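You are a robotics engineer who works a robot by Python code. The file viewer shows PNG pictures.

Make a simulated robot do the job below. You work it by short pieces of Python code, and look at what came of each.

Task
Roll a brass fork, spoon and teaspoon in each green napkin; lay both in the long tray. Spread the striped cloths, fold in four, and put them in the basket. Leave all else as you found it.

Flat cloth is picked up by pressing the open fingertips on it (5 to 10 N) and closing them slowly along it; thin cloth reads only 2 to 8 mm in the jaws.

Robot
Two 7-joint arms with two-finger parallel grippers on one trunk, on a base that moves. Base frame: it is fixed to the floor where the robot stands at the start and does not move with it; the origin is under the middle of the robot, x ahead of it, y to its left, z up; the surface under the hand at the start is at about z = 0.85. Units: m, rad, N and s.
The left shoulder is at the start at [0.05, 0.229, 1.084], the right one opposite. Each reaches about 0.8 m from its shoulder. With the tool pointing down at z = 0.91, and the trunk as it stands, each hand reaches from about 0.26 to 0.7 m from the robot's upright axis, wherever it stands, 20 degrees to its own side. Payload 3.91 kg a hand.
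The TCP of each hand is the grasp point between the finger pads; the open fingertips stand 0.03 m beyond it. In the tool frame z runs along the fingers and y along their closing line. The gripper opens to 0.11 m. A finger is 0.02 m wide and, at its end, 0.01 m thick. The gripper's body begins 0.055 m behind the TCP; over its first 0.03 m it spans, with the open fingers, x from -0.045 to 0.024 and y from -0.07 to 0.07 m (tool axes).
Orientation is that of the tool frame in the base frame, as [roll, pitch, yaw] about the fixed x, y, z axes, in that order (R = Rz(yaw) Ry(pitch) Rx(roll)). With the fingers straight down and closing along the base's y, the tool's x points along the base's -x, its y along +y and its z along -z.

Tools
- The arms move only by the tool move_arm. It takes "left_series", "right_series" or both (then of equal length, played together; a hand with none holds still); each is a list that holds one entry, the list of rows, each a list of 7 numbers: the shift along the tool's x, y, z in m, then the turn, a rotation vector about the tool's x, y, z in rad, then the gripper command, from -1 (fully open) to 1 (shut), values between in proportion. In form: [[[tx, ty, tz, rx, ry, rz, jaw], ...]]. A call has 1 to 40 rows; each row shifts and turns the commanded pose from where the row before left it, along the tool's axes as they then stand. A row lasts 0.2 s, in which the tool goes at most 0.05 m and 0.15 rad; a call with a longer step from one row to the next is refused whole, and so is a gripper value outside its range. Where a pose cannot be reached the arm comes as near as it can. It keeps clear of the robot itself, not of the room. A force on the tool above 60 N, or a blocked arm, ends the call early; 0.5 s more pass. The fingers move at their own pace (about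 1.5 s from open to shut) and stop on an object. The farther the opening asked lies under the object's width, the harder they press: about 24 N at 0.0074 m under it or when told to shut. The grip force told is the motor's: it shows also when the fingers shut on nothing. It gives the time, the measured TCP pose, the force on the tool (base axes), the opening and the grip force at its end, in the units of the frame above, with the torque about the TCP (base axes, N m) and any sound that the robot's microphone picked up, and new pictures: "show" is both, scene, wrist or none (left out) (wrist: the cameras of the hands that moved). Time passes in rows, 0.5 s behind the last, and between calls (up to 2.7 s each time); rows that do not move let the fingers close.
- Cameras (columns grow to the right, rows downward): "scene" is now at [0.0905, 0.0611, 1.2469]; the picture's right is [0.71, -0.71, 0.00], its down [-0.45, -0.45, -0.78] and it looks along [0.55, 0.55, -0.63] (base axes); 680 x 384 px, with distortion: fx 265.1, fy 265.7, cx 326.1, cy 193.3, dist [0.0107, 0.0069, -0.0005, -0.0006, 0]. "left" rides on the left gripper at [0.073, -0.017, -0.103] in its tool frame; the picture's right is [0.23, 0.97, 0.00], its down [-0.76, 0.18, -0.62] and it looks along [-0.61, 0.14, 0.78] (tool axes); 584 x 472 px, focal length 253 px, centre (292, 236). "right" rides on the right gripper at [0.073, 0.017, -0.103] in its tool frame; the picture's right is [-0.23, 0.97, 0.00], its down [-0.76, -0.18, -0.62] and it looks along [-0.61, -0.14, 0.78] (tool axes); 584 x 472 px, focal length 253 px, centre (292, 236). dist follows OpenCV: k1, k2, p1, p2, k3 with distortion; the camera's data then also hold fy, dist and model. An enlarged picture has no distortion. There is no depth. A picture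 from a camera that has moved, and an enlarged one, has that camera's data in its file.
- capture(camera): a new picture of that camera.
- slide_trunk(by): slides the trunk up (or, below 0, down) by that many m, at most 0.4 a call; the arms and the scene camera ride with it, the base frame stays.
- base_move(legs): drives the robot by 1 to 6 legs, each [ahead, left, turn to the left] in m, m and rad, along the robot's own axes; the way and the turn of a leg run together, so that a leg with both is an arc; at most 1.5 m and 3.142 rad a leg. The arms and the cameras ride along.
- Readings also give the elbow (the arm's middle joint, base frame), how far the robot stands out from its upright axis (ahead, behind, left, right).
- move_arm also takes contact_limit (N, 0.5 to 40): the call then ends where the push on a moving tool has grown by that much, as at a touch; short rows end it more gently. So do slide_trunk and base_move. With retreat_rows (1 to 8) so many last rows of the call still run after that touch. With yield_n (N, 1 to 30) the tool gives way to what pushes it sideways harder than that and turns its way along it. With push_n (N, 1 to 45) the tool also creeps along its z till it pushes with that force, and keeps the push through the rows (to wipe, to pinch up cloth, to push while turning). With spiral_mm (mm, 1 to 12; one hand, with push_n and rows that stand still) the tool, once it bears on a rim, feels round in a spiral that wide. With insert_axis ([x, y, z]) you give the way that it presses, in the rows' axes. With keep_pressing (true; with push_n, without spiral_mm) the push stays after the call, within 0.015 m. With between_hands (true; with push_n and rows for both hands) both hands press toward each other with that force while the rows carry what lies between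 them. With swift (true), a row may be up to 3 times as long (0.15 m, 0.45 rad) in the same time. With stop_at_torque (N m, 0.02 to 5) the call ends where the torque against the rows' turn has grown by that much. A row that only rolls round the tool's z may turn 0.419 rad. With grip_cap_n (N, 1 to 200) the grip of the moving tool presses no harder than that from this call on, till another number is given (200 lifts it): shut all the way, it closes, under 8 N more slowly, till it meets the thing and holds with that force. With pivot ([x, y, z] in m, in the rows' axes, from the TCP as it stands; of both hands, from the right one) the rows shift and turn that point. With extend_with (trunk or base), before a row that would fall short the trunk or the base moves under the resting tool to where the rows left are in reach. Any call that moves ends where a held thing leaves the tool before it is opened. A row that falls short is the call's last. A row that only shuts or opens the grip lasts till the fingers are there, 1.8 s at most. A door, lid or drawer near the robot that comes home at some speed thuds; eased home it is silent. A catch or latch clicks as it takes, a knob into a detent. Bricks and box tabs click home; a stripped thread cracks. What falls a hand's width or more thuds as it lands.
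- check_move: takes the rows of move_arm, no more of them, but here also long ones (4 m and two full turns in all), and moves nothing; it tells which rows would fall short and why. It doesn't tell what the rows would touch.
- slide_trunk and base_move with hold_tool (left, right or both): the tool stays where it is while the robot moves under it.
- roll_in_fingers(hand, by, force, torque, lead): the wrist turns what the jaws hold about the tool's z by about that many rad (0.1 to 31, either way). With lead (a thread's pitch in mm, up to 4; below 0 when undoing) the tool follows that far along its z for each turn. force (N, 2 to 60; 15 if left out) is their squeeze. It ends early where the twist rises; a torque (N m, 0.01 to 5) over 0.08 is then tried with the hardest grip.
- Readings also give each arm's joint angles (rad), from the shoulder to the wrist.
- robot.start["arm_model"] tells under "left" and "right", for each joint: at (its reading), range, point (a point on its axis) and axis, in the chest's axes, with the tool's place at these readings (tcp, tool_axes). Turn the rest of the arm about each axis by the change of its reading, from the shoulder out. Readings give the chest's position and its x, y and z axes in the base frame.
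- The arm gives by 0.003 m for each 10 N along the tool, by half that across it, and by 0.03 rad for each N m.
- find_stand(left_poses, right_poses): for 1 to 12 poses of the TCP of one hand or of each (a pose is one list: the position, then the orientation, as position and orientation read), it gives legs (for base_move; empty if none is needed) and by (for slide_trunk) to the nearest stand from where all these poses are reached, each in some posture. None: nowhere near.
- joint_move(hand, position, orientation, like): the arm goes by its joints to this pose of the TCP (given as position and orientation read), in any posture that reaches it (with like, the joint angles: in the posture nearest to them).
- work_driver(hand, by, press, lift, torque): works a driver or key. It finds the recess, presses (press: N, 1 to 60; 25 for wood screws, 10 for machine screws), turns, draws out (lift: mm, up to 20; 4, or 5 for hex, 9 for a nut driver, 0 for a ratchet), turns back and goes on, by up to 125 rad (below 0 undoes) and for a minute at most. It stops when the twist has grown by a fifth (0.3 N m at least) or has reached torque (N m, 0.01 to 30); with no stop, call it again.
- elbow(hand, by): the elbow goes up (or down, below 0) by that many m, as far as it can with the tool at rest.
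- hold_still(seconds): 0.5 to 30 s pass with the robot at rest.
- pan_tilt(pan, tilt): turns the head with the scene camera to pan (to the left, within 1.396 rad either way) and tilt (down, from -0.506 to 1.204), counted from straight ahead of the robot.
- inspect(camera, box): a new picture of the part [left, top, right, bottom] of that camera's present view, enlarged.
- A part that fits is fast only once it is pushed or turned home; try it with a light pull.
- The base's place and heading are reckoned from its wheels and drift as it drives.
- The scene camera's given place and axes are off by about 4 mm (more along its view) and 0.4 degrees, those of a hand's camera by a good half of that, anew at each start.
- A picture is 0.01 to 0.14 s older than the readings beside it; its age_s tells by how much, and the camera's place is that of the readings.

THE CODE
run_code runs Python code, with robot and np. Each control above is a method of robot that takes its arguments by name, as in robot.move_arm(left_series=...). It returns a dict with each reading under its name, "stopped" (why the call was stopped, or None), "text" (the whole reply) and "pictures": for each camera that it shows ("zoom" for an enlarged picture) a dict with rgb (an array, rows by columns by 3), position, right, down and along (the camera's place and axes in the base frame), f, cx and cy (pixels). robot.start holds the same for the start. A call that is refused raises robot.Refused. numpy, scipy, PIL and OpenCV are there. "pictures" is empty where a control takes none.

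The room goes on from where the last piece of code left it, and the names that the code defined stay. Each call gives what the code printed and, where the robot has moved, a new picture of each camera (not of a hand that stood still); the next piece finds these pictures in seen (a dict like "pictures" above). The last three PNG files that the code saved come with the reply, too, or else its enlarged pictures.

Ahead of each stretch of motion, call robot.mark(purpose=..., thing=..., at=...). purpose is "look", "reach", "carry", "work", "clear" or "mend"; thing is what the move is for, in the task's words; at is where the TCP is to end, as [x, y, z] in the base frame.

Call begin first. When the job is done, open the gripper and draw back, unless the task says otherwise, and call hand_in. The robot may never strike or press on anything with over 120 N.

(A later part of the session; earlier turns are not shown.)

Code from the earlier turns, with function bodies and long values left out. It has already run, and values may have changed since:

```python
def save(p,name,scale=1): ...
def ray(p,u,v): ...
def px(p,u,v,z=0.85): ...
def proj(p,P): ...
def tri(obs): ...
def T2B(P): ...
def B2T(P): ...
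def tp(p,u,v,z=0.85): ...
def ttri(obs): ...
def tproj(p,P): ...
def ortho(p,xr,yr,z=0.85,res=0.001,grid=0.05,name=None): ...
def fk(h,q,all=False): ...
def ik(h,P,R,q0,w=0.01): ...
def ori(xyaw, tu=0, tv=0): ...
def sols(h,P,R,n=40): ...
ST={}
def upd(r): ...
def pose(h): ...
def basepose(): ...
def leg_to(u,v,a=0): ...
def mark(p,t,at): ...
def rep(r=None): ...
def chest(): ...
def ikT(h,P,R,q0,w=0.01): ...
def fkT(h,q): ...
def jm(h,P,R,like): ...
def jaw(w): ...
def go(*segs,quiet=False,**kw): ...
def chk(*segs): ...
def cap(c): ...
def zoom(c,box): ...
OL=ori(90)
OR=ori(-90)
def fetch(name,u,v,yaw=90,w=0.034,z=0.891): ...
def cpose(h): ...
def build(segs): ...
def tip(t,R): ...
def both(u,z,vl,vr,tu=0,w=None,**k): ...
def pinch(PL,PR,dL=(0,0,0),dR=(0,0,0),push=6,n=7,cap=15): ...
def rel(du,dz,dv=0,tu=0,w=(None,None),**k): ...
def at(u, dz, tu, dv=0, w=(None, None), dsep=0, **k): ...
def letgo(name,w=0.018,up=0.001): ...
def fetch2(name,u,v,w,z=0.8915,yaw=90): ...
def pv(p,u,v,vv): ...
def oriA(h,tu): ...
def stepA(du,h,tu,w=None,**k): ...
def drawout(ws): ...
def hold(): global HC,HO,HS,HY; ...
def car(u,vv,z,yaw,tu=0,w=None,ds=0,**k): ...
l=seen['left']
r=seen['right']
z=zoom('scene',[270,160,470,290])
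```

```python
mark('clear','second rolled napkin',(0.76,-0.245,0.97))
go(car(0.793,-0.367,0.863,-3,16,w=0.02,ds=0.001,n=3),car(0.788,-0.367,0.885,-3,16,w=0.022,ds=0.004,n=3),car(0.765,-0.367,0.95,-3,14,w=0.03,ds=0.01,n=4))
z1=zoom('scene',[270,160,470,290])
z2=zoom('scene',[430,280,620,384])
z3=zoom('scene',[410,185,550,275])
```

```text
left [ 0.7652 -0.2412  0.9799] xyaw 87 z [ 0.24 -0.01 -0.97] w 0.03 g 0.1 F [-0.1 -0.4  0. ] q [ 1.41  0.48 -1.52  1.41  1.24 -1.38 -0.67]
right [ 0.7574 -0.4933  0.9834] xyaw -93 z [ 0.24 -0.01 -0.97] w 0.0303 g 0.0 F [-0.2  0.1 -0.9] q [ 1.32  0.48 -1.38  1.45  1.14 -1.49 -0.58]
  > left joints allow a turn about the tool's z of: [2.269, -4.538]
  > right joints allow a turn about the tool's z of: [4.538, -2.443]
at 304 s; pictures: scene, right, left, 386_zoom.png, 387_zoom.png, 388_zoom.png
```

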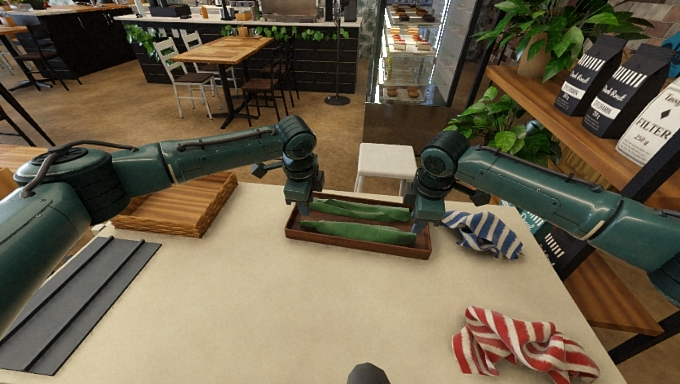

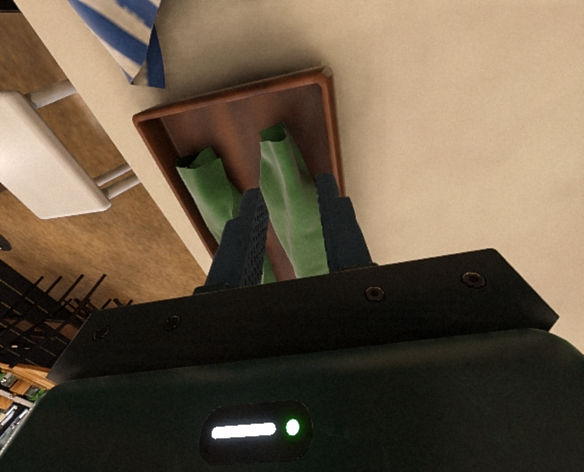

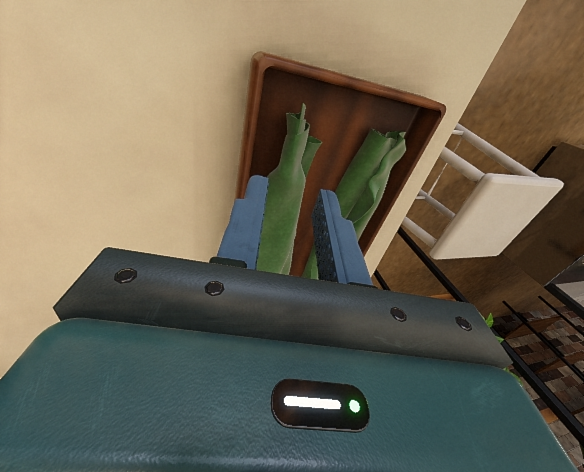

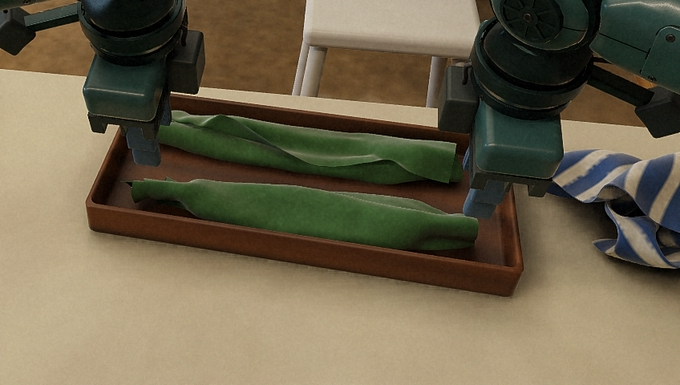

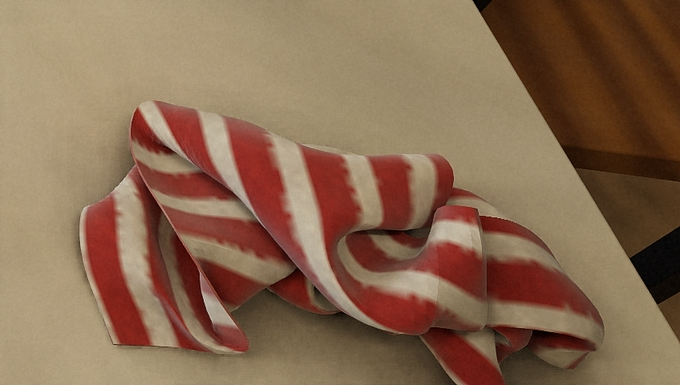

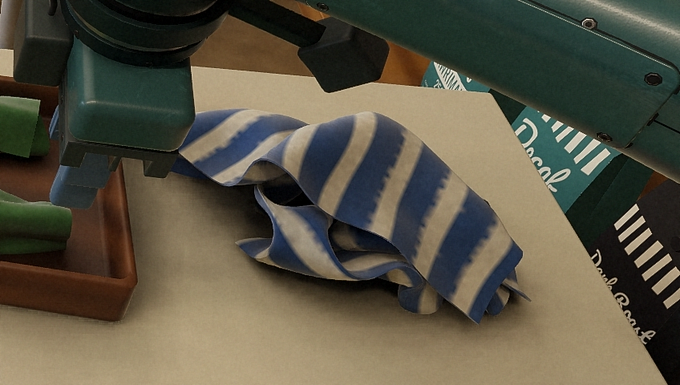

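```python
mark('look','red striped cloth',pose('right')[0])
r=upd(robot.pan_tilt(pan=-0.3,tilt=0.8))
s=r['pictures']['scene']
for P in [(0.58,-0.69,0.87),(0.87,-0.69,0.87)]: print(tproj(s,P))
c=tproj(s,(0.58,-0.69,0.87)); 
z2=zoom('scene',[int(c[0]-95),int(c[1]-54),int(c[0]+95),int(c[1]+54)]); save(z2,'red.png',2)
```

```text
[414.3274 234.8507]
[364.7067 159.2349]
at 305 s; pictures: scene, red.png
```

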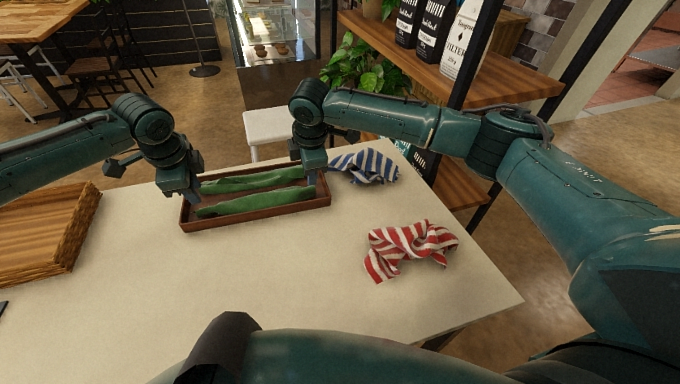

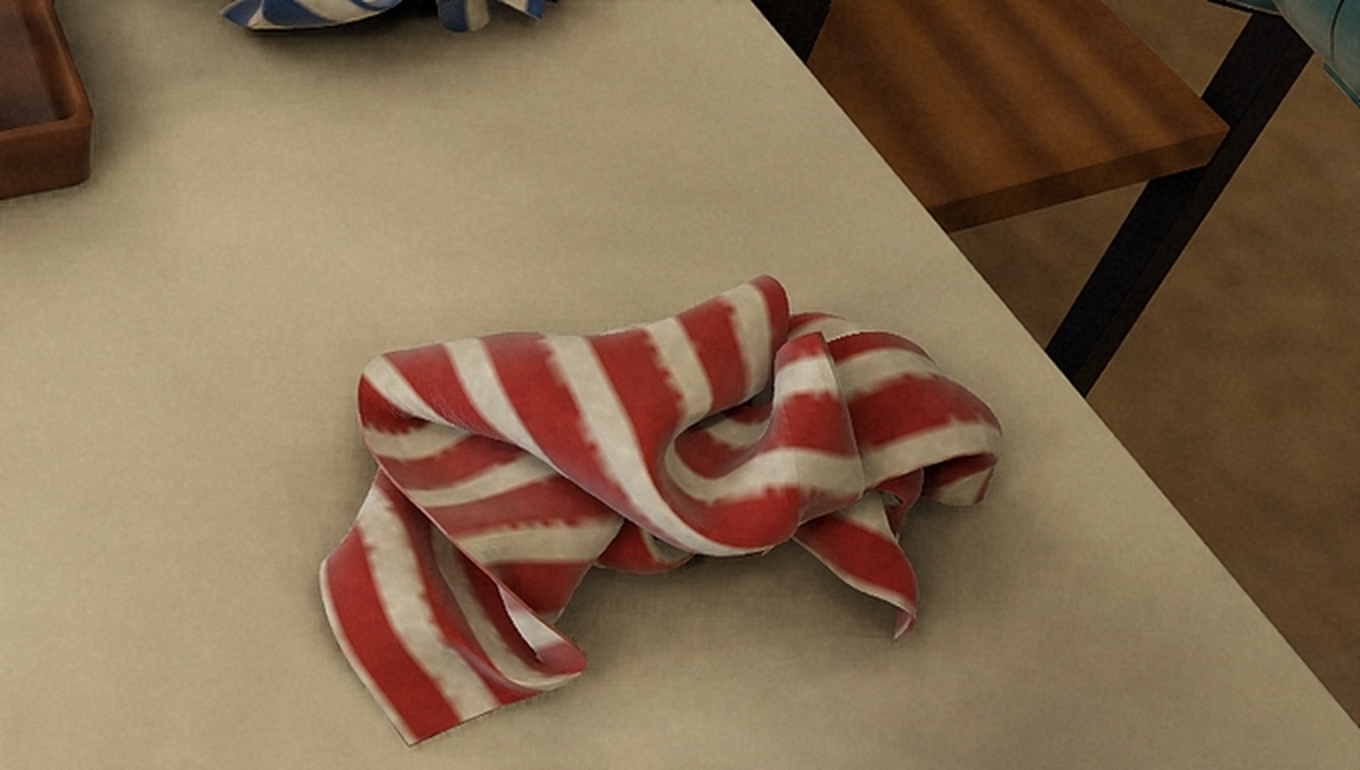

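```python
za=zoom('scene',[350,222,430,288]); save(za,'a.png',2)
zb=zoom('scene',[400,212,470,275]); save(zb,'b.png',2)
zc=zoom('scene',[320,138,410,192]); save(zc,'c.png',2)
print(za['rgb'].shape,zb['rgb'].shape,zc['rgb'].shape)
```

```text
(385, 680, 3) (385, 680, 3) (385, 680, 3)
at 305 s; pictures: a.png, b.png, c.png
```

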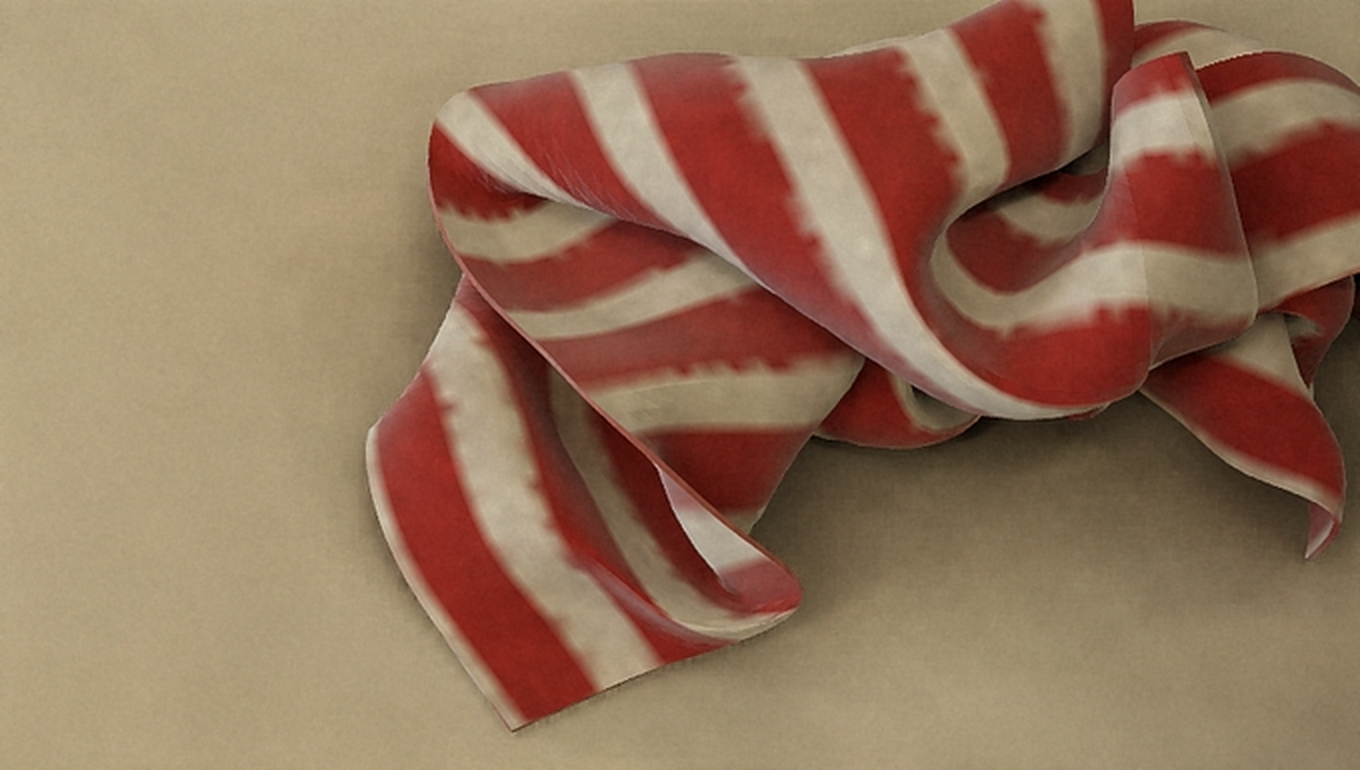

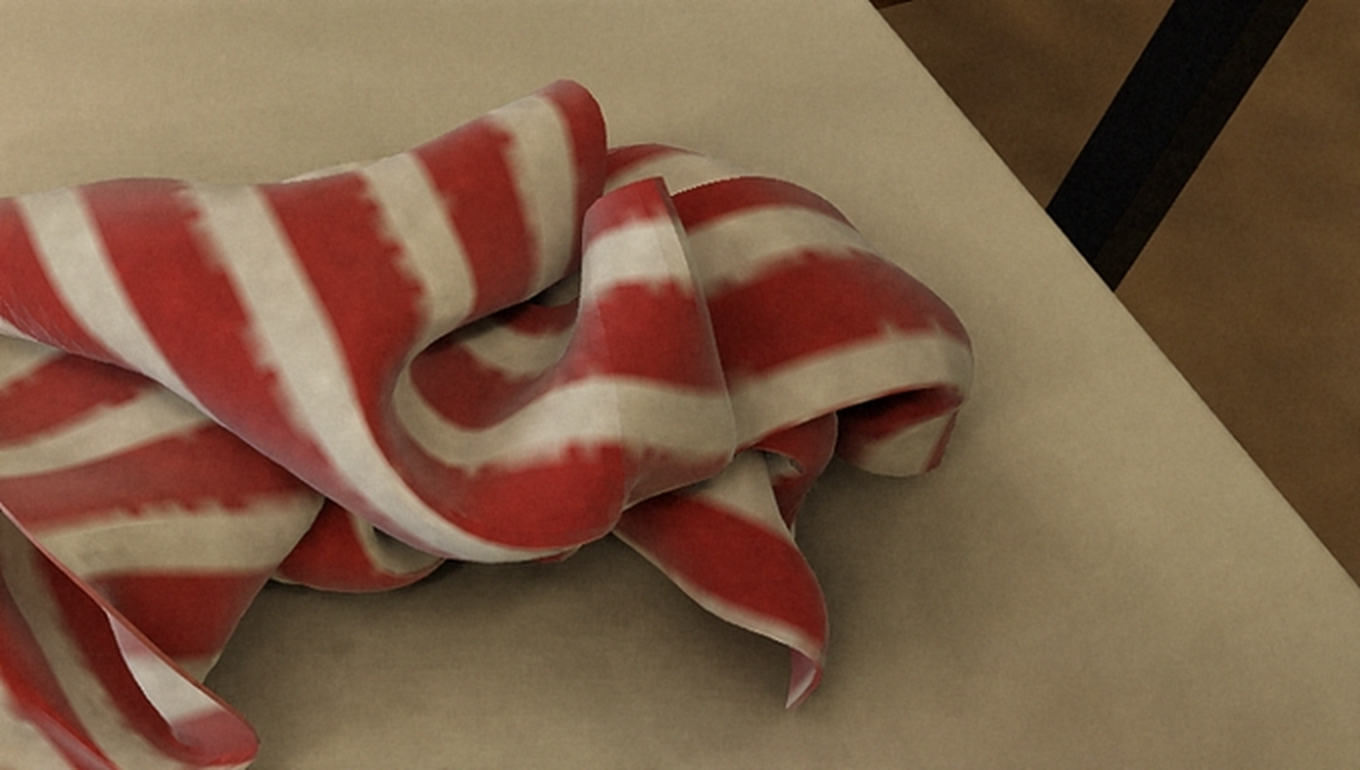

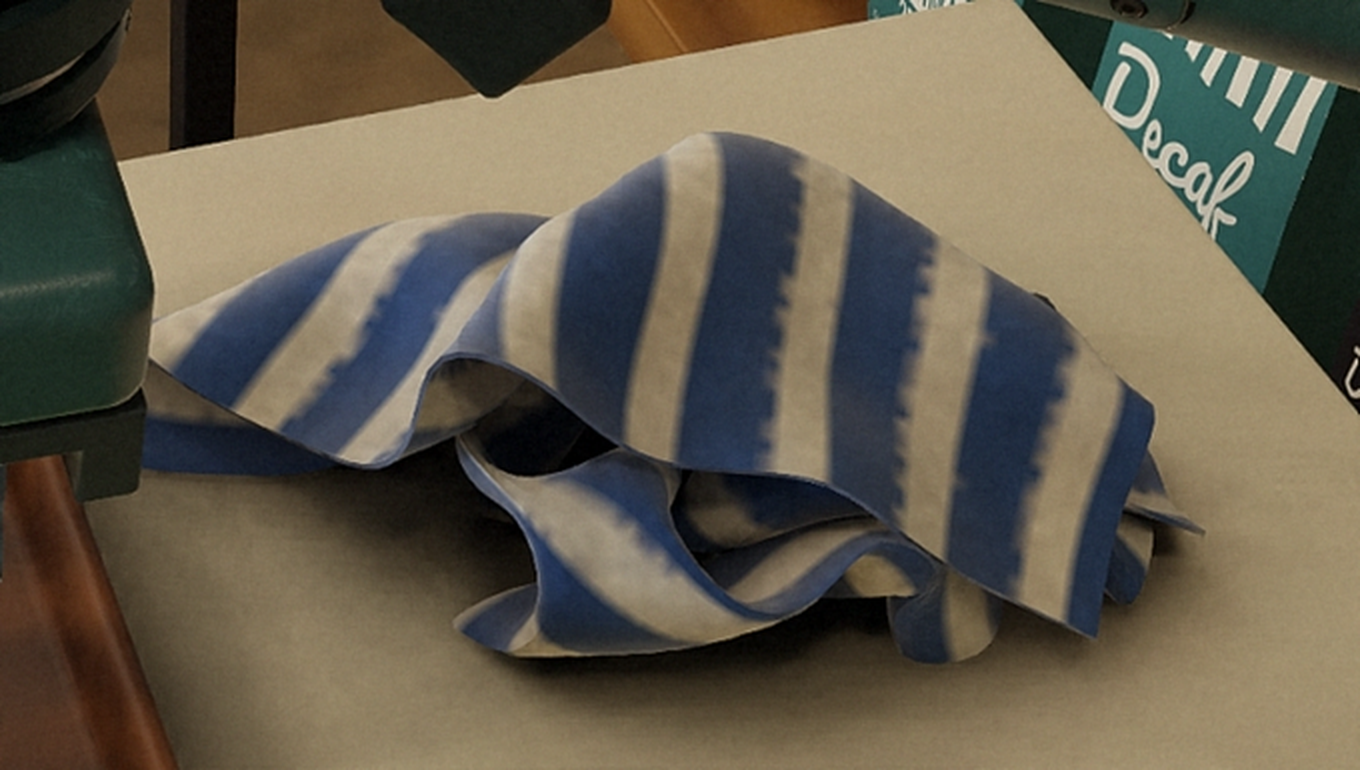

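```python
print('C1',tp(za,257,365,0.852),'hem pts',tp(za,184,230,0.852),tp(za,184,230,0.87),'cross',tp(za,298,345,0.852),tp(za,332,332,0.852))
for zz in (0.852,0.865,0.88): print('C2',zz,tp(zb,395,354,zz),tp(zb,412,330,zz),tp(zb,308,266,zz),tp(zb,398,270,zz))
s=cap('scene'); save(s,'s.png',2)
print(basepose(), ST.keys())
print(ST['text'][:1500])
```

```text
C1 [ 0.5039 -0.5605  0.852 ] hem pts [ 0.5608 -0.5567  0.852 ] [ 0.5518 -0.5509  0.87  ] cross [ 0.5064 -0.5776  0.852 ] [ 0.5072 -0.5914  0.852 ]
C2 0.852 [ 0.4904 -0.714   0.852 ] [ 0.4966 -0.7252  0.852 ] [ 0.5302 -0.7044  0.852 ] [ 0.5189 -0.7348  0.852 ]
C2 0.865 [ 0.4857 -0.7059  0.865 ] [ 0.4918 -0.7169  0.865 ] [ 0.5245 -0.6965  0.865 ] [ 0.5135 -0.7263  0.865 ]
C2 0.88 [ 0.4802 -0.6966  0.88  ] [ 0.4861 -0.7073  0.88  ] [ 0.5178 -0.6875  0.88  ] [ 0.5072 -0.7164  0.88  ]
[ 0.1927 -0.3662 -0.0041] dict_keys(['stopped', 'text', 'clock', 'left_position', 'left_orientation', 'left_wrist_force', 'left_wrist_torque', 'left_width', 'left_grasp_force', 'left_joint angles', 'left_elbow', 'right_position', 'right_orientation', 'right_wrist_force', 'right_wrist_torque', 'right_width', 'right_grasp_force', 'right_joint angles', 'right_elbow', 'trunk travel left (down, up)', 'robot x, y, heading', 'stands out', 'chest position', 'chest axes', 'head pan, tilt', 'arm_model', "left joints allow a turn about the tool's z of", 'left_mean force', 'right_mean force', 'stopped in row 6 (left hand)', 'stopped in row 4 (left hand)', "right joints allow a turn about the tool's z of", 'stopped in row 4 (right hand)', 'stopped in row 5 (left hand)'])
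clock: 305.4
left_position: [0.8009, 0.0453, 0.9795]
left_orientation: [2.897, -0.004, 1.881]
left_wrist_force: [-0.1, -0.6, 0.1]
left_wrist_torque: [0.1, -0.02, 0.05]
left_width: 0.03
left_grasp_force: 0.1
left_joint angles: [1.412, 0.48, -1.517, 1.408, 1.243, -1.379, -0.67]
left_elbow: [0.4941, 0.175, 1.179]
right_position: [0.8828, -0.1929, 0.9831]
right_orientation: [-2.897, 0.0, -1.262]
right_wrist_force: [-0.5, 0.0, -0.6]
right_wrist_torque: [-0.03, -0.1, 0.02]
right_width: 0.0303
right_grasp_force: 0.0
right_joint angles: [1.323, 0.482, -1.375, 1.447, 1.14, -1.485, -0.578]
right_elbow: [0.7401, -0.4899, 1.1569]
trunk travel left (down, up): [-0.443, 0.06]
robot x, y, heading: [0.3099, -0.2742, 0.358]
stands out: [0.62, 0.3, 0.42, 0.42]
chest position: [0.3093, -0.273, 1.223]
chest axes: [[0.9359, 0.3522, 0.0], [-0.3522, 0.9359, 0.0], [0.0, 0.0, 1.0]]
head pan, tilt: [-0.3, 0.801]
at 305 s; pictures: s.png
```

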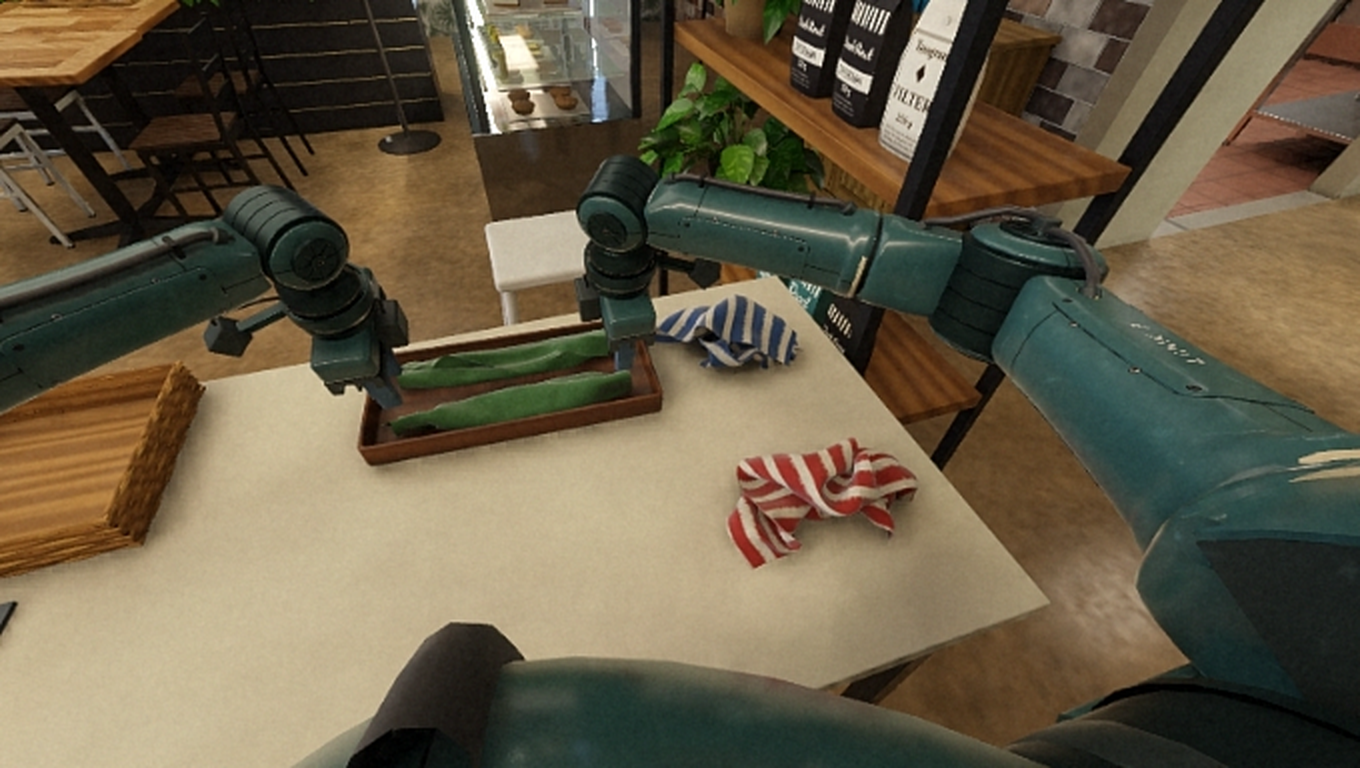

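```python
print('table corners',tp(s,525,301.5,0.85),tp(s,389,138.5,0.85))
print('cam',B2T(s['position']) if 'position' in s else None)
for zz in (0.3,0.5,0.6,0.7): print(zz,'lower board near-left',tp(s,434,188,zz),'near-right',tp(s,490,198,zz))
for zz in (0.9,1.0,1.1,1.15): print(zz,'upper board near-left',tp(s,450,103,zz),'near-right',tp(s,565,85,zz),'far-left',tp(s,338,12,zz))
```

```text
table corners [ 0.3871 -0.8266  0.85  ] [ 0.9723 -0.8265  0.85  ]
cam [ 0.2995 -0.3892  1.3761]
0.3 lower board near-left [ 1.1504 -1.3053  0.3   ] near-right [ 0.99  -1.555  0.3  ]
0.5 lower board near-left [ 0.9922 -1.1351  0.5   ] near-right [ 0.8617 -1.3383  0.5   ]
0.6 lower board near-left [ 0.9132 -1.0499  0.6   ] near-right [ 0.7975 -1.23    0.6   ]
0.7 lower board near-left [ 0.8341 -0.9648  0.7   ] near-right [ 0.7334 -1.1217  0.7   ]
0.9 upper board near-left [ 1.0468 -1.1036  0.9   ] near-right [ 1.031  -1.6258  0.9   ] far-left [ 2.4523 -1.1516  0.9   ]
1.0 upper board near-left [ 0.8899 -0.9536  1.    ] near-right [ 0.8774 -1.3661  1.    ] far-left [ 2.0002 -0.9915  1.    ]
1.1 upper board near-left [ 0.7329 -0.8035  1.1   ] near-right [ 0.7237 -1.1063  1.1   ] far-left [ 1.548  -0.8314  1.1   ]
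1.15 upper board near-left [ 0.6544 -0.7285  1.15  ] near-right [ 0.6469 -0.9765  1.15  ] far-left [ 1.3219 -0.7513  1.15  ]
at 305 s; pictures: none, as the robot has not moved
```

```python
O180=ori(180)
for Rl,nm in ((O180,'180'),(ori(150),'150'),(OL,'90')):
    print(nm)
    r=chk(dict(L=((0.60,-0.42,1.0),ori(110) if nm!='90' else OL,0.028),R=((0.58,-0.66,1.01),OR,0.03),n=8),dict(L=((0.512,-0.572,0.93),Rl,0.028),R=((0.49,-0.725,0.98),OR,0.03),n=8),dict(L=((0.512,-0.572,0.88),Rl,0.028),R=((0.49,-0.725,0.885),OR,0.03),n=4))
```

```text
180
21 every row is in reach
150
20 every row is in reach
90
20 every row is in reach
at 305 s; pictures: scene
```

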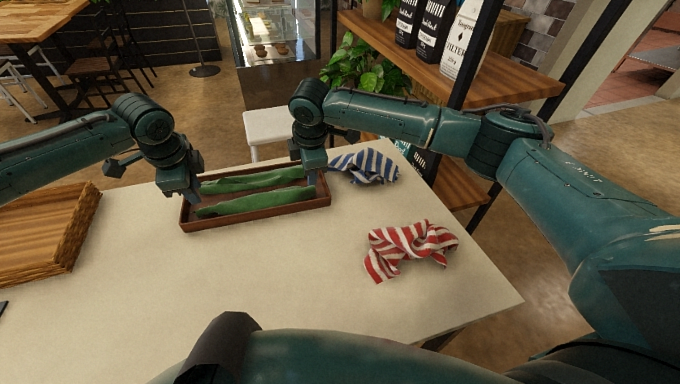

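```python
mark('reach','red striped cloth',(0.512,-0.567,0.88))
go(dict(L=((0.60,-0.43,0.99),ori(125),0.028),R=((0.60,-0.65,1.0),OR,0.03),n=7),dict(L=((0.515,-0.565,0.955),O180,0.028),R=((0.497,-0.715,0.965),OR,0.03),n=8))
l=cap('left');r=cap('right')
c=tproj(l,(0.52,-0.575,0.855));print(c);zl=zoom('left',[int(c[0]-110),max(0,int(c[1]-90)),int(c[0]+110),max(0,int(c[1]-90))+178]);save(zl,'zl.png',1.6)
c=tproj(r,(0.51,-0.715,0.865));print(c);zr=zoom('right',[int(c[0]-110),max(0,int(c[1]-90)),int(c[0]+110),max(0,int(c[1]-90))+178]);save(zr,'zr.png',1.6)
```

```text
left [ 0.515  -0.5653  0.9567] xyaw -180 z [-0.  0. -1.] w 0.03 g 0.0 F [-0.1  0.   0.3] q [ 1.22 -0.36 -1.49  1.27  1.2  -1.66  1.61]
right [ 0.4966 -0.7154  0.965 ] xyaw -90 z [-0. -0. -1.] w 0.0303 g 0.0 F [-0.  -0.3 -0.4] q [ 1.09  1.54 -1.35  2.28  1.39 -1.39 -0.82]
  > left joints allow a turn about the tool's z of: [4.538, -1.396]
  > right joints allow a turn about the tool's z of: [3.665, -2.094]
[277.8836 155.1865]
[275.1802 155.6512]
at 309 s; pictures: scene, right, left, zl.png, zr.png
```

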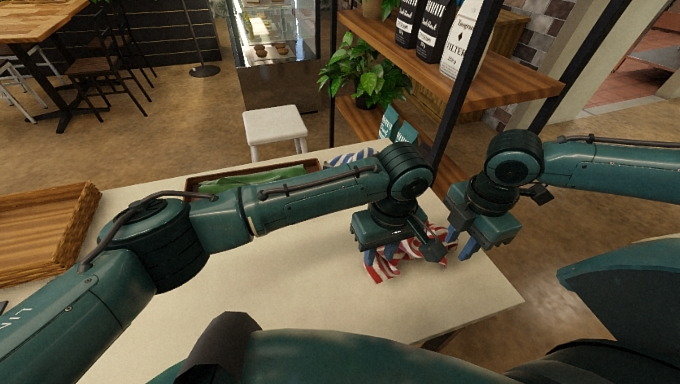

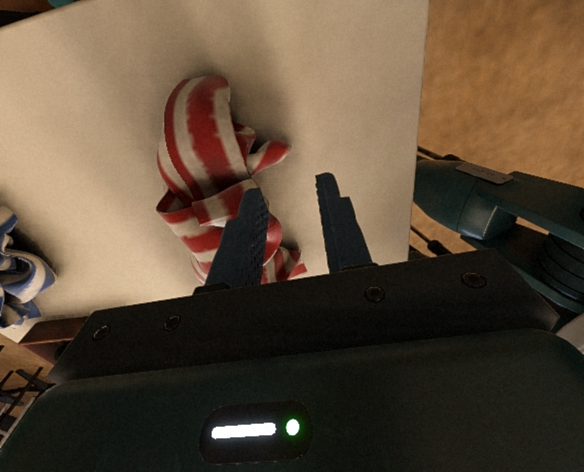

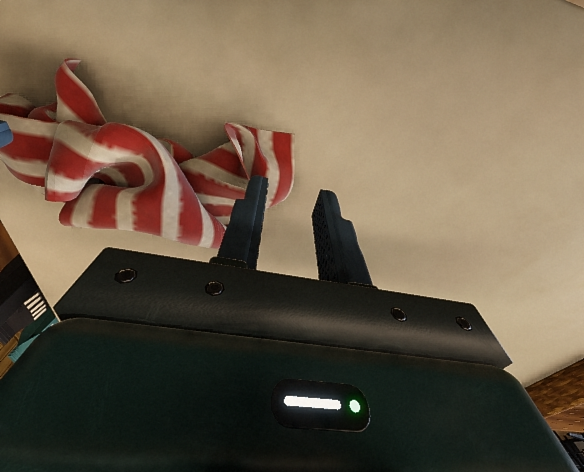

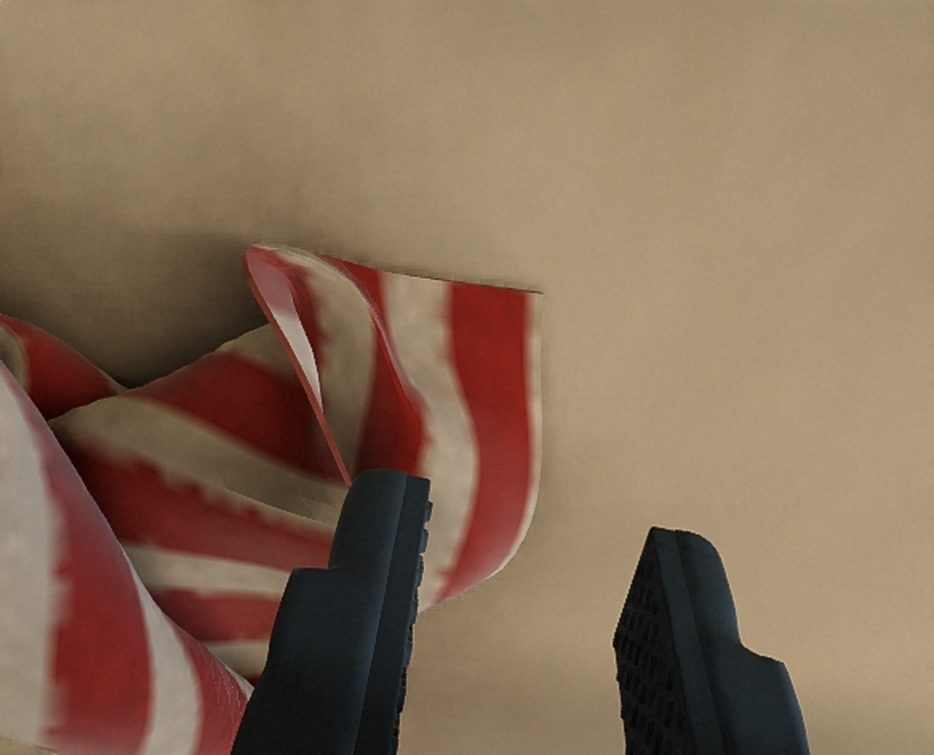

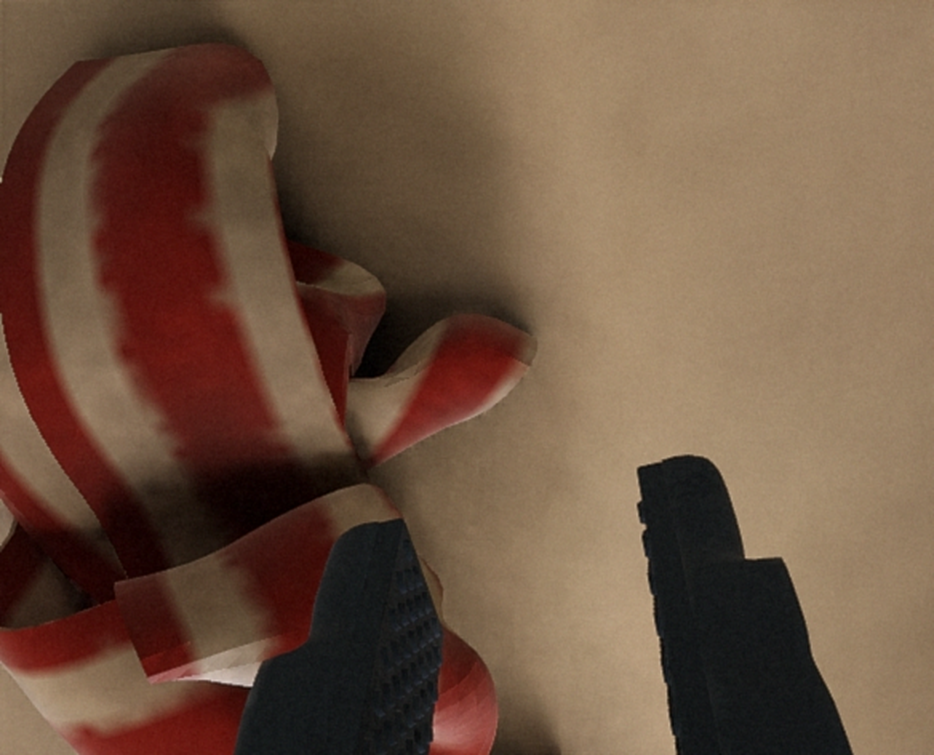

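```python
print('C1 left cam',tp(zl,542/1.6,293/1.6,0.852),'hem',tp(zl,541/1.6,450/1.6,0.852),'cross',tp(zl,385/1.6,270/1.6,0.852))
print('C1 tri',ttri([(zl,542/1.6,293/1.6),(za,257,365)]))
zl2=zoom('left',[10,40,170,170]);save(zl2,'zl2.png',1.8)
zr2=zoom('right',[220,115,320,196]);save(zr2,'zr2.png',1.8)
s=cap('scene');zs=zoom('scene',[400,222,480,280]);save(zs,'zs.png',1.6)
```

```text
C1 left cam [ 0.5013 -0.5654  0.852 ] hem [ 0.5316 -0.5581  0.852 ] cross [ 0.5041 -0.5945  0.852 ]
C1 tri (array([ 0.5061, -0.5641,  0.8418]), [array([0.1, 6. ]), array([2.8, 4.6])])
at 309 s; pictures: zl2.png, zr2.png, zs.png
```

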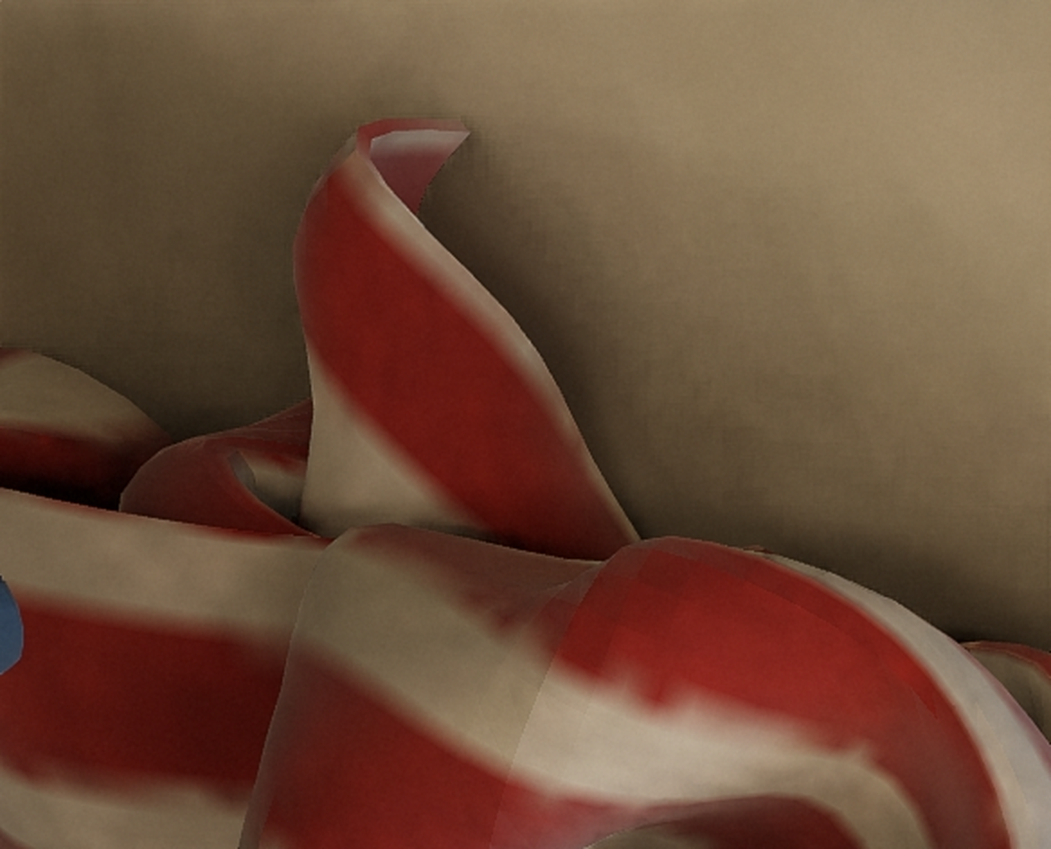

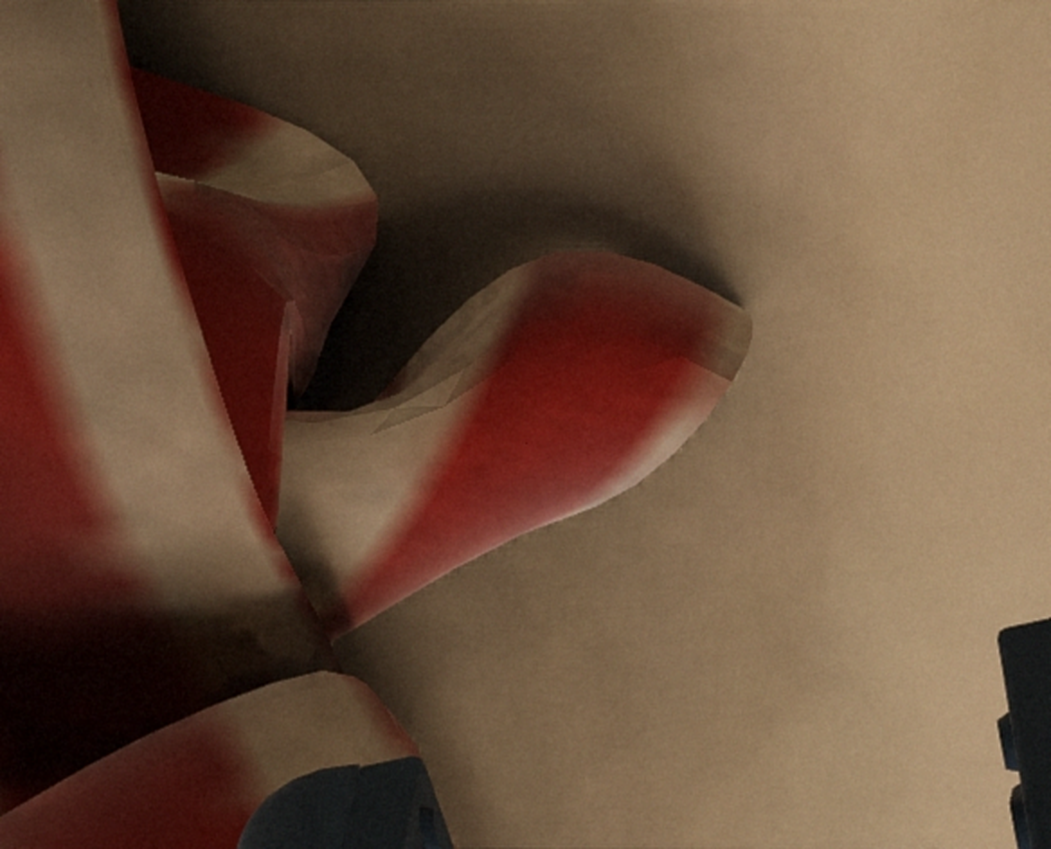

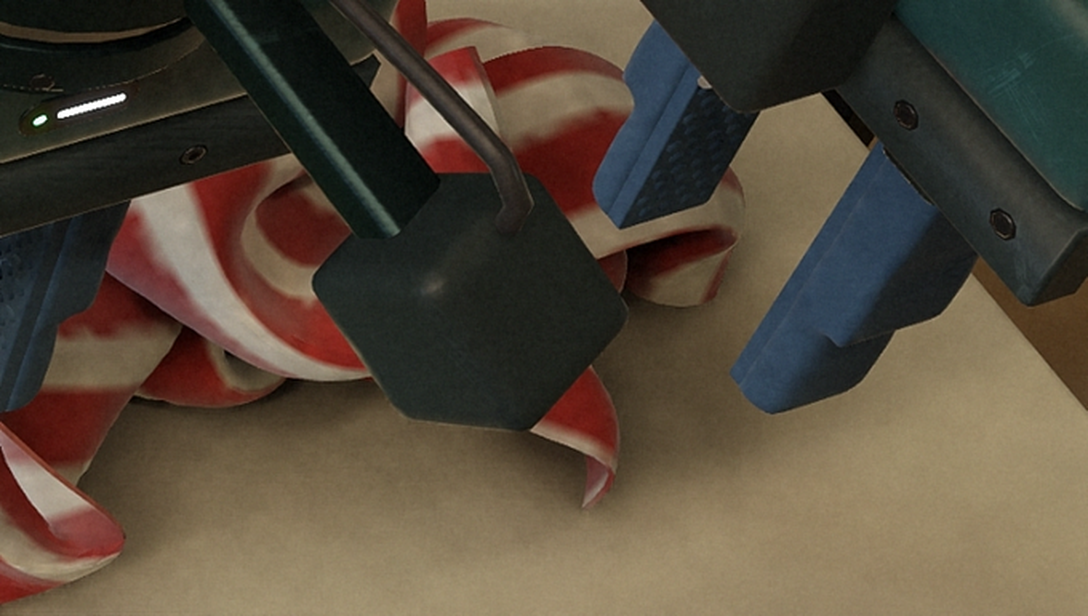

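```python
print('tip',ttri([(zl2,469/1.8,132/1.8),(zs,586/1.6,509/1.6)]))
print('tip L only',tp(zl2,469/1.8,132/1.8,0.852),'R',tp(zr2,748/1.8,312/1.8,0.856))
print('bend',ttri([(zl2,362/1.8,150/1.8),(zr2,735/1.8,378/1.8)]))
print('v2',ttri([(zl2,520/1.8,335/1.8),(zr2,620/1.8,495/1.8)]))
print('v3',ttri([(zl2,640/1.8,540/1.8),(zr2,345/1.8,630/1.8)]))
print('R silhouette',[tp(zr2,c/1.8,r_/1.8,0.86) for c,r_ in((600,252),(500,275),(400,385),(378,220),(300,400))])
print('pile near edge', ttri([(zl2,350/1.8,530/1.8),(zr2,330/1.8,672/1.8)]))
print(chk(dict(L=((0.512,-0.572,0.93),O180,0.028),R=((0.495,-0.72,0.93),ori(-170),0.035),n=8),dict(L=((0.512,-0.572,0.88),O180,0.028),R=((0.495,-0.72,0.885),ori(-170),0.035),n=4))['text'])
```

```text
tip (array([ 0.4829, -0.7015,  0.8736]), [array([ 7.1, -0.1]), array([ 2.5, -2. ])])
tip L only [ 0.4879 -0.7166  0.852 ] R [ 0.4959 -0.7178  0.856 ]
bend (array([ 0.4929, -0.7174,  0.8666]), [array([ 8.8, 29. ]), array([ 28.5, -12.4])])
v2 (array([ 0.506 , -0.7088,  0.8632]), [array([ 4.1, 16.2]), array([16.8, -8.1])])
v3 (array([ 0.5287, -0.7026,  0.861 ]), [array([ 4.4, 29.1]), array([ 33. , -16.5])])
R silhouette [array([ 0.5056, -0.7261,  0.86  ]), array([ 0.5136, -0.7261,  0.86  ]), array([ 0.5238, -0.7196,  0.86  ]), array([ 0.5216, -0.7322,  0.86  ]), array([ 0.5319, -0.7203,  0.86  ])]
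pile near edge (array([ 0.5227, -0.712 ,  0.8902]), [array([ 7. , 36.1]), array([ 40.2, -20.2])])
15 every row is in reach
every row is in reach
at 309 s; pictures: scene
```

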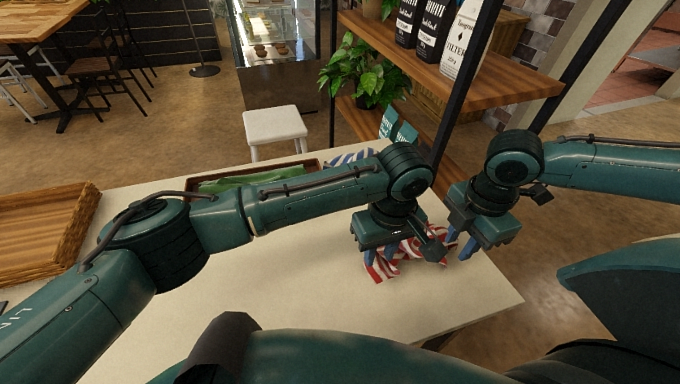

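```python
mark('reach','red striped cloth',(0.514,-0.576,0.879))
O185=ori(185)
go(dict(L=((0.514,-0.5755,0.892),O185,0.024),n=4),quiet=True)
pinch(np.array((0.514,-0.5755,0.883)),None,push=6,n=7,cap=15)
r=cap('right');zr2=zoom('right',[220,115,320,196]);save(zr2,'zr2.png',1.2)
zl=zoom('left',[200,100,380,246]);save(zl,'zl.png',1.2)
```

```text
left [ 0.5125 -0.5768  0.882 ] xyaw -175 z [ 0.   -0.01 -1.  ] w 0.0 g 17.7 F [-0.1 -0.6  4.4] q [ 1.08 -0.4  -1.59  1.12  1.09 -1.53  1.62]
right [ 0.4968 -0.7152  0.9652] xyaw -90 z [-0. -0. -1.] w 0.0303 g 0.0 F [-0.2  0.1 -0.3] q [ 1.09  1.54 -1.35  2.28  1.39 -1.39 -0.82]
  > left joints allow a turn about the tool's z of: [4.538, 0.0]
at 316 s; pictures: scene, left, zr2.png, zl.png
```

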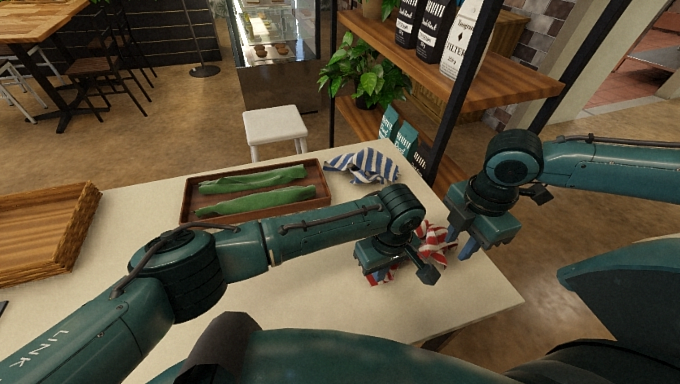

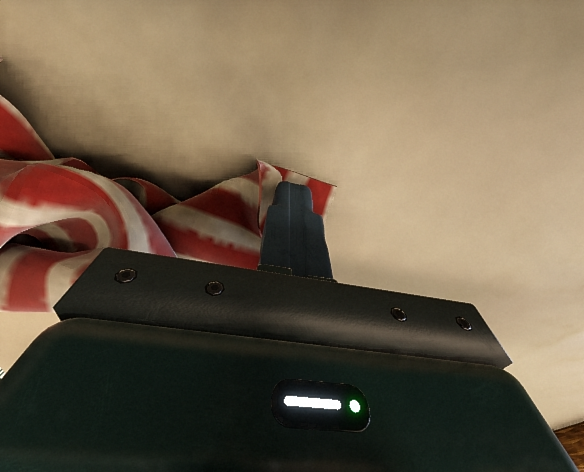

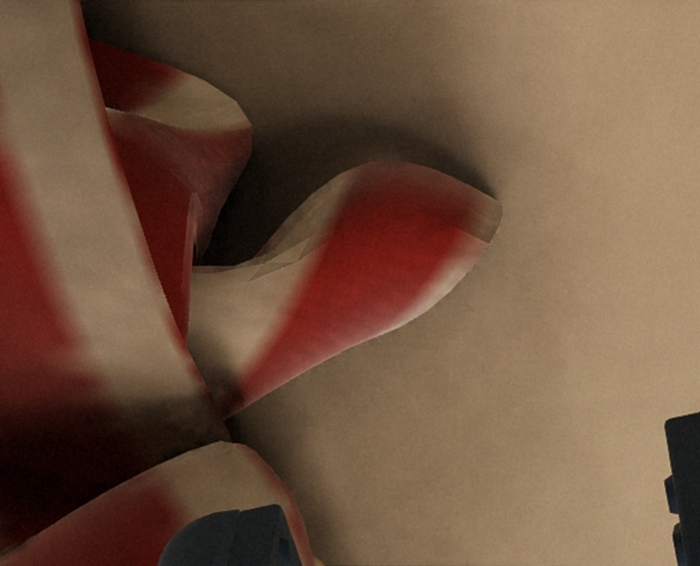

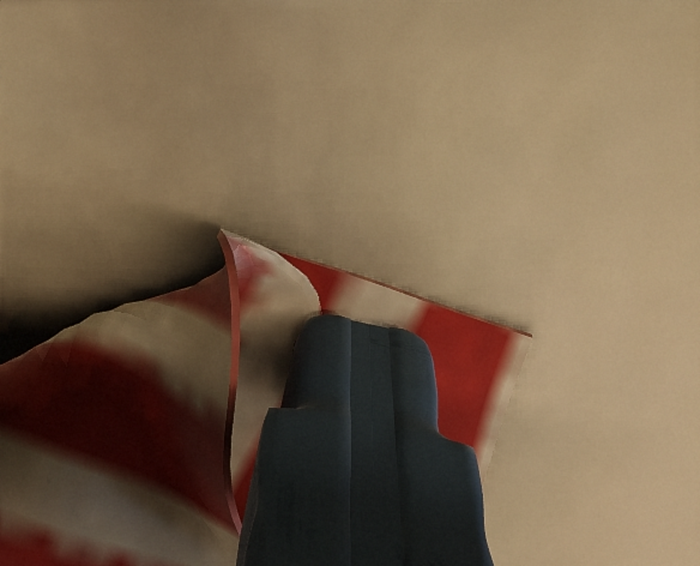

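```python
for nm,(c,r_) in dict(corner=(531,336),hem=(487,445),redend=(425,304),whiteend=(338,272),far=(245,240)).items(): print(nm,tp(zl,c/1.2,r_/1.2,0.852))
zs=zoom('scene',[345,245,425,300]);save(zs,'zs.png',1.5)
print(ST['text'][:900])
```

```text
corner [ 0.4989 -0.5535  0.852 ]
hem [ 0.519  -0.5523  0.852 ]
redend [ 0.4989 -0.5704  0.852 ]
whiteend [ 0.4981 -0.5839  0.852 ]
far [ 0.4976 -0.5977  0.852 ]
clock: 315.5
left_position: [0.6836, -0.3579, 0.882]
left_orientation: [-3.135, 0.0, -2.698]
left_wrist_force: [0.1, -0.6, 4.4]
left_mean force: [-0.03, -0.78, 6.12]
left_wrist_torque: [0.02, -0.06, 0.02]
left_width: 0.0
left_grasp_force: 17.7
left_joint angles: [1.08, -0.403, -1.59, 1.124, 1.089, -1.529, 1.625]
left_elbow: [0.5529, -0.086, 1.0909]
right_position: [0.7179, -0.4928, 0.9652]
right_orientation: [3.14, 0.0, -1.204]
right_wrist_force: [-0.2, 0.0, -0.3]
right_mean force: [0.01, -0.08, -0.28]
right_wrist_torque: [-0.02, -0.02, 0.0]
right_width: 0.0303
right_grasp_force: 0.0
right_joint angles: [1.091, 1.538, -1.346, 2.283, 1.393, -1.389, -0.817]
right_elbow: [0.5719, -0.749, 1.2131]
left joints allow a turn about the tool's z of: [4.538, 0.0]
trunk travel left (down, up): [-0.443, 0.06]
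robot x, y, heading: [0.3099, -0.2742, 0.358]
stands out: [0.37, 0.3, 0.3, 0.6]
chest positi
at 316 s; pictures: zs.png
```

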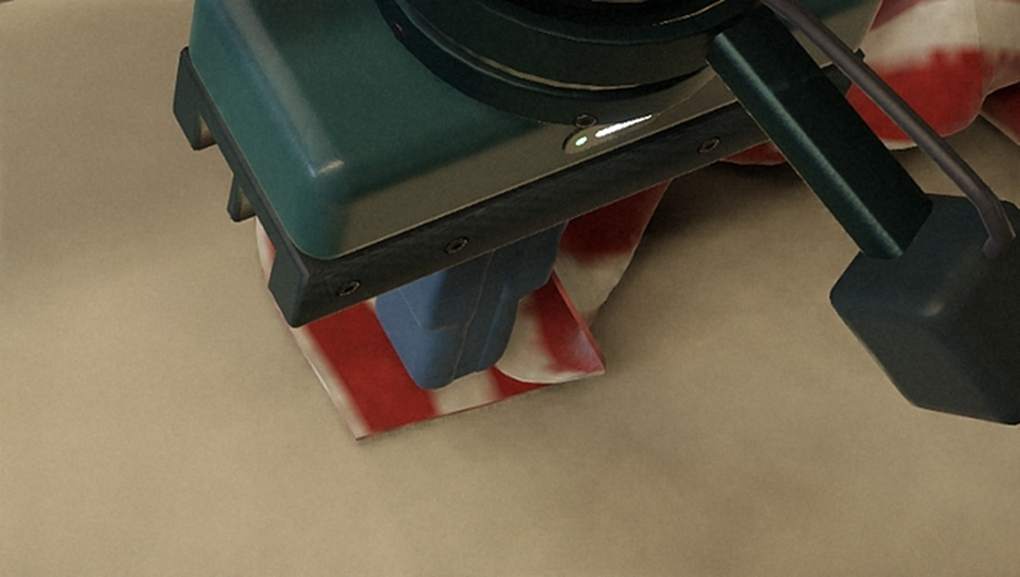

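```python
mark('mend','red striped cloth',(0.511,-0.533,0.88))
O180=ori(180)
go(dict(L=((0.512,-0.575,0.890),O180,0.0),n=2),dict(L=((0.511,-0.561,0.888),O180,0.0),n=2),dict(L=((0.511,-0.561,0.882),O180,0.0),n=2),quiet=True)
go(dict(L=(None,),n=3),push_n=4,quiet=True)
a,_=cpose('left')
go(dict(L=(a+[-0.003,0.03,0],),n=6),push_n=4)
zl=zoom('left',[200,100,380,246]);save(zl,'zl.png',1.2)
zr2=zoom('right',[220,115,320,196]);save(zr2,'zr2.png',1.0)
```

```text
left [ 0.5084 -0.5305  0.8814] xyaw -180 z [ 0.01 -0.   -1.  ] w 0.0 g 17.7 F [ 0.3 -1.2  4.3] q [ 1.08 -0.24 -1.59  1.37  1.08 -1.56  1.62]
right [ 0.4969 -0.7152  0.9652] xyaw -90 z [-0. -0. -1.] w 0.0303 g 0.1 F [-0.1 -0.1 -0.5] q [ 1.09  1.54 -1.35  2.28  1.39 -1.39 -0.82]
  > left joints allow a turn about the tool's z of: [4.712, -1.745]
at 320 s; pictures: scene, left, zl.png, zr2.png
```

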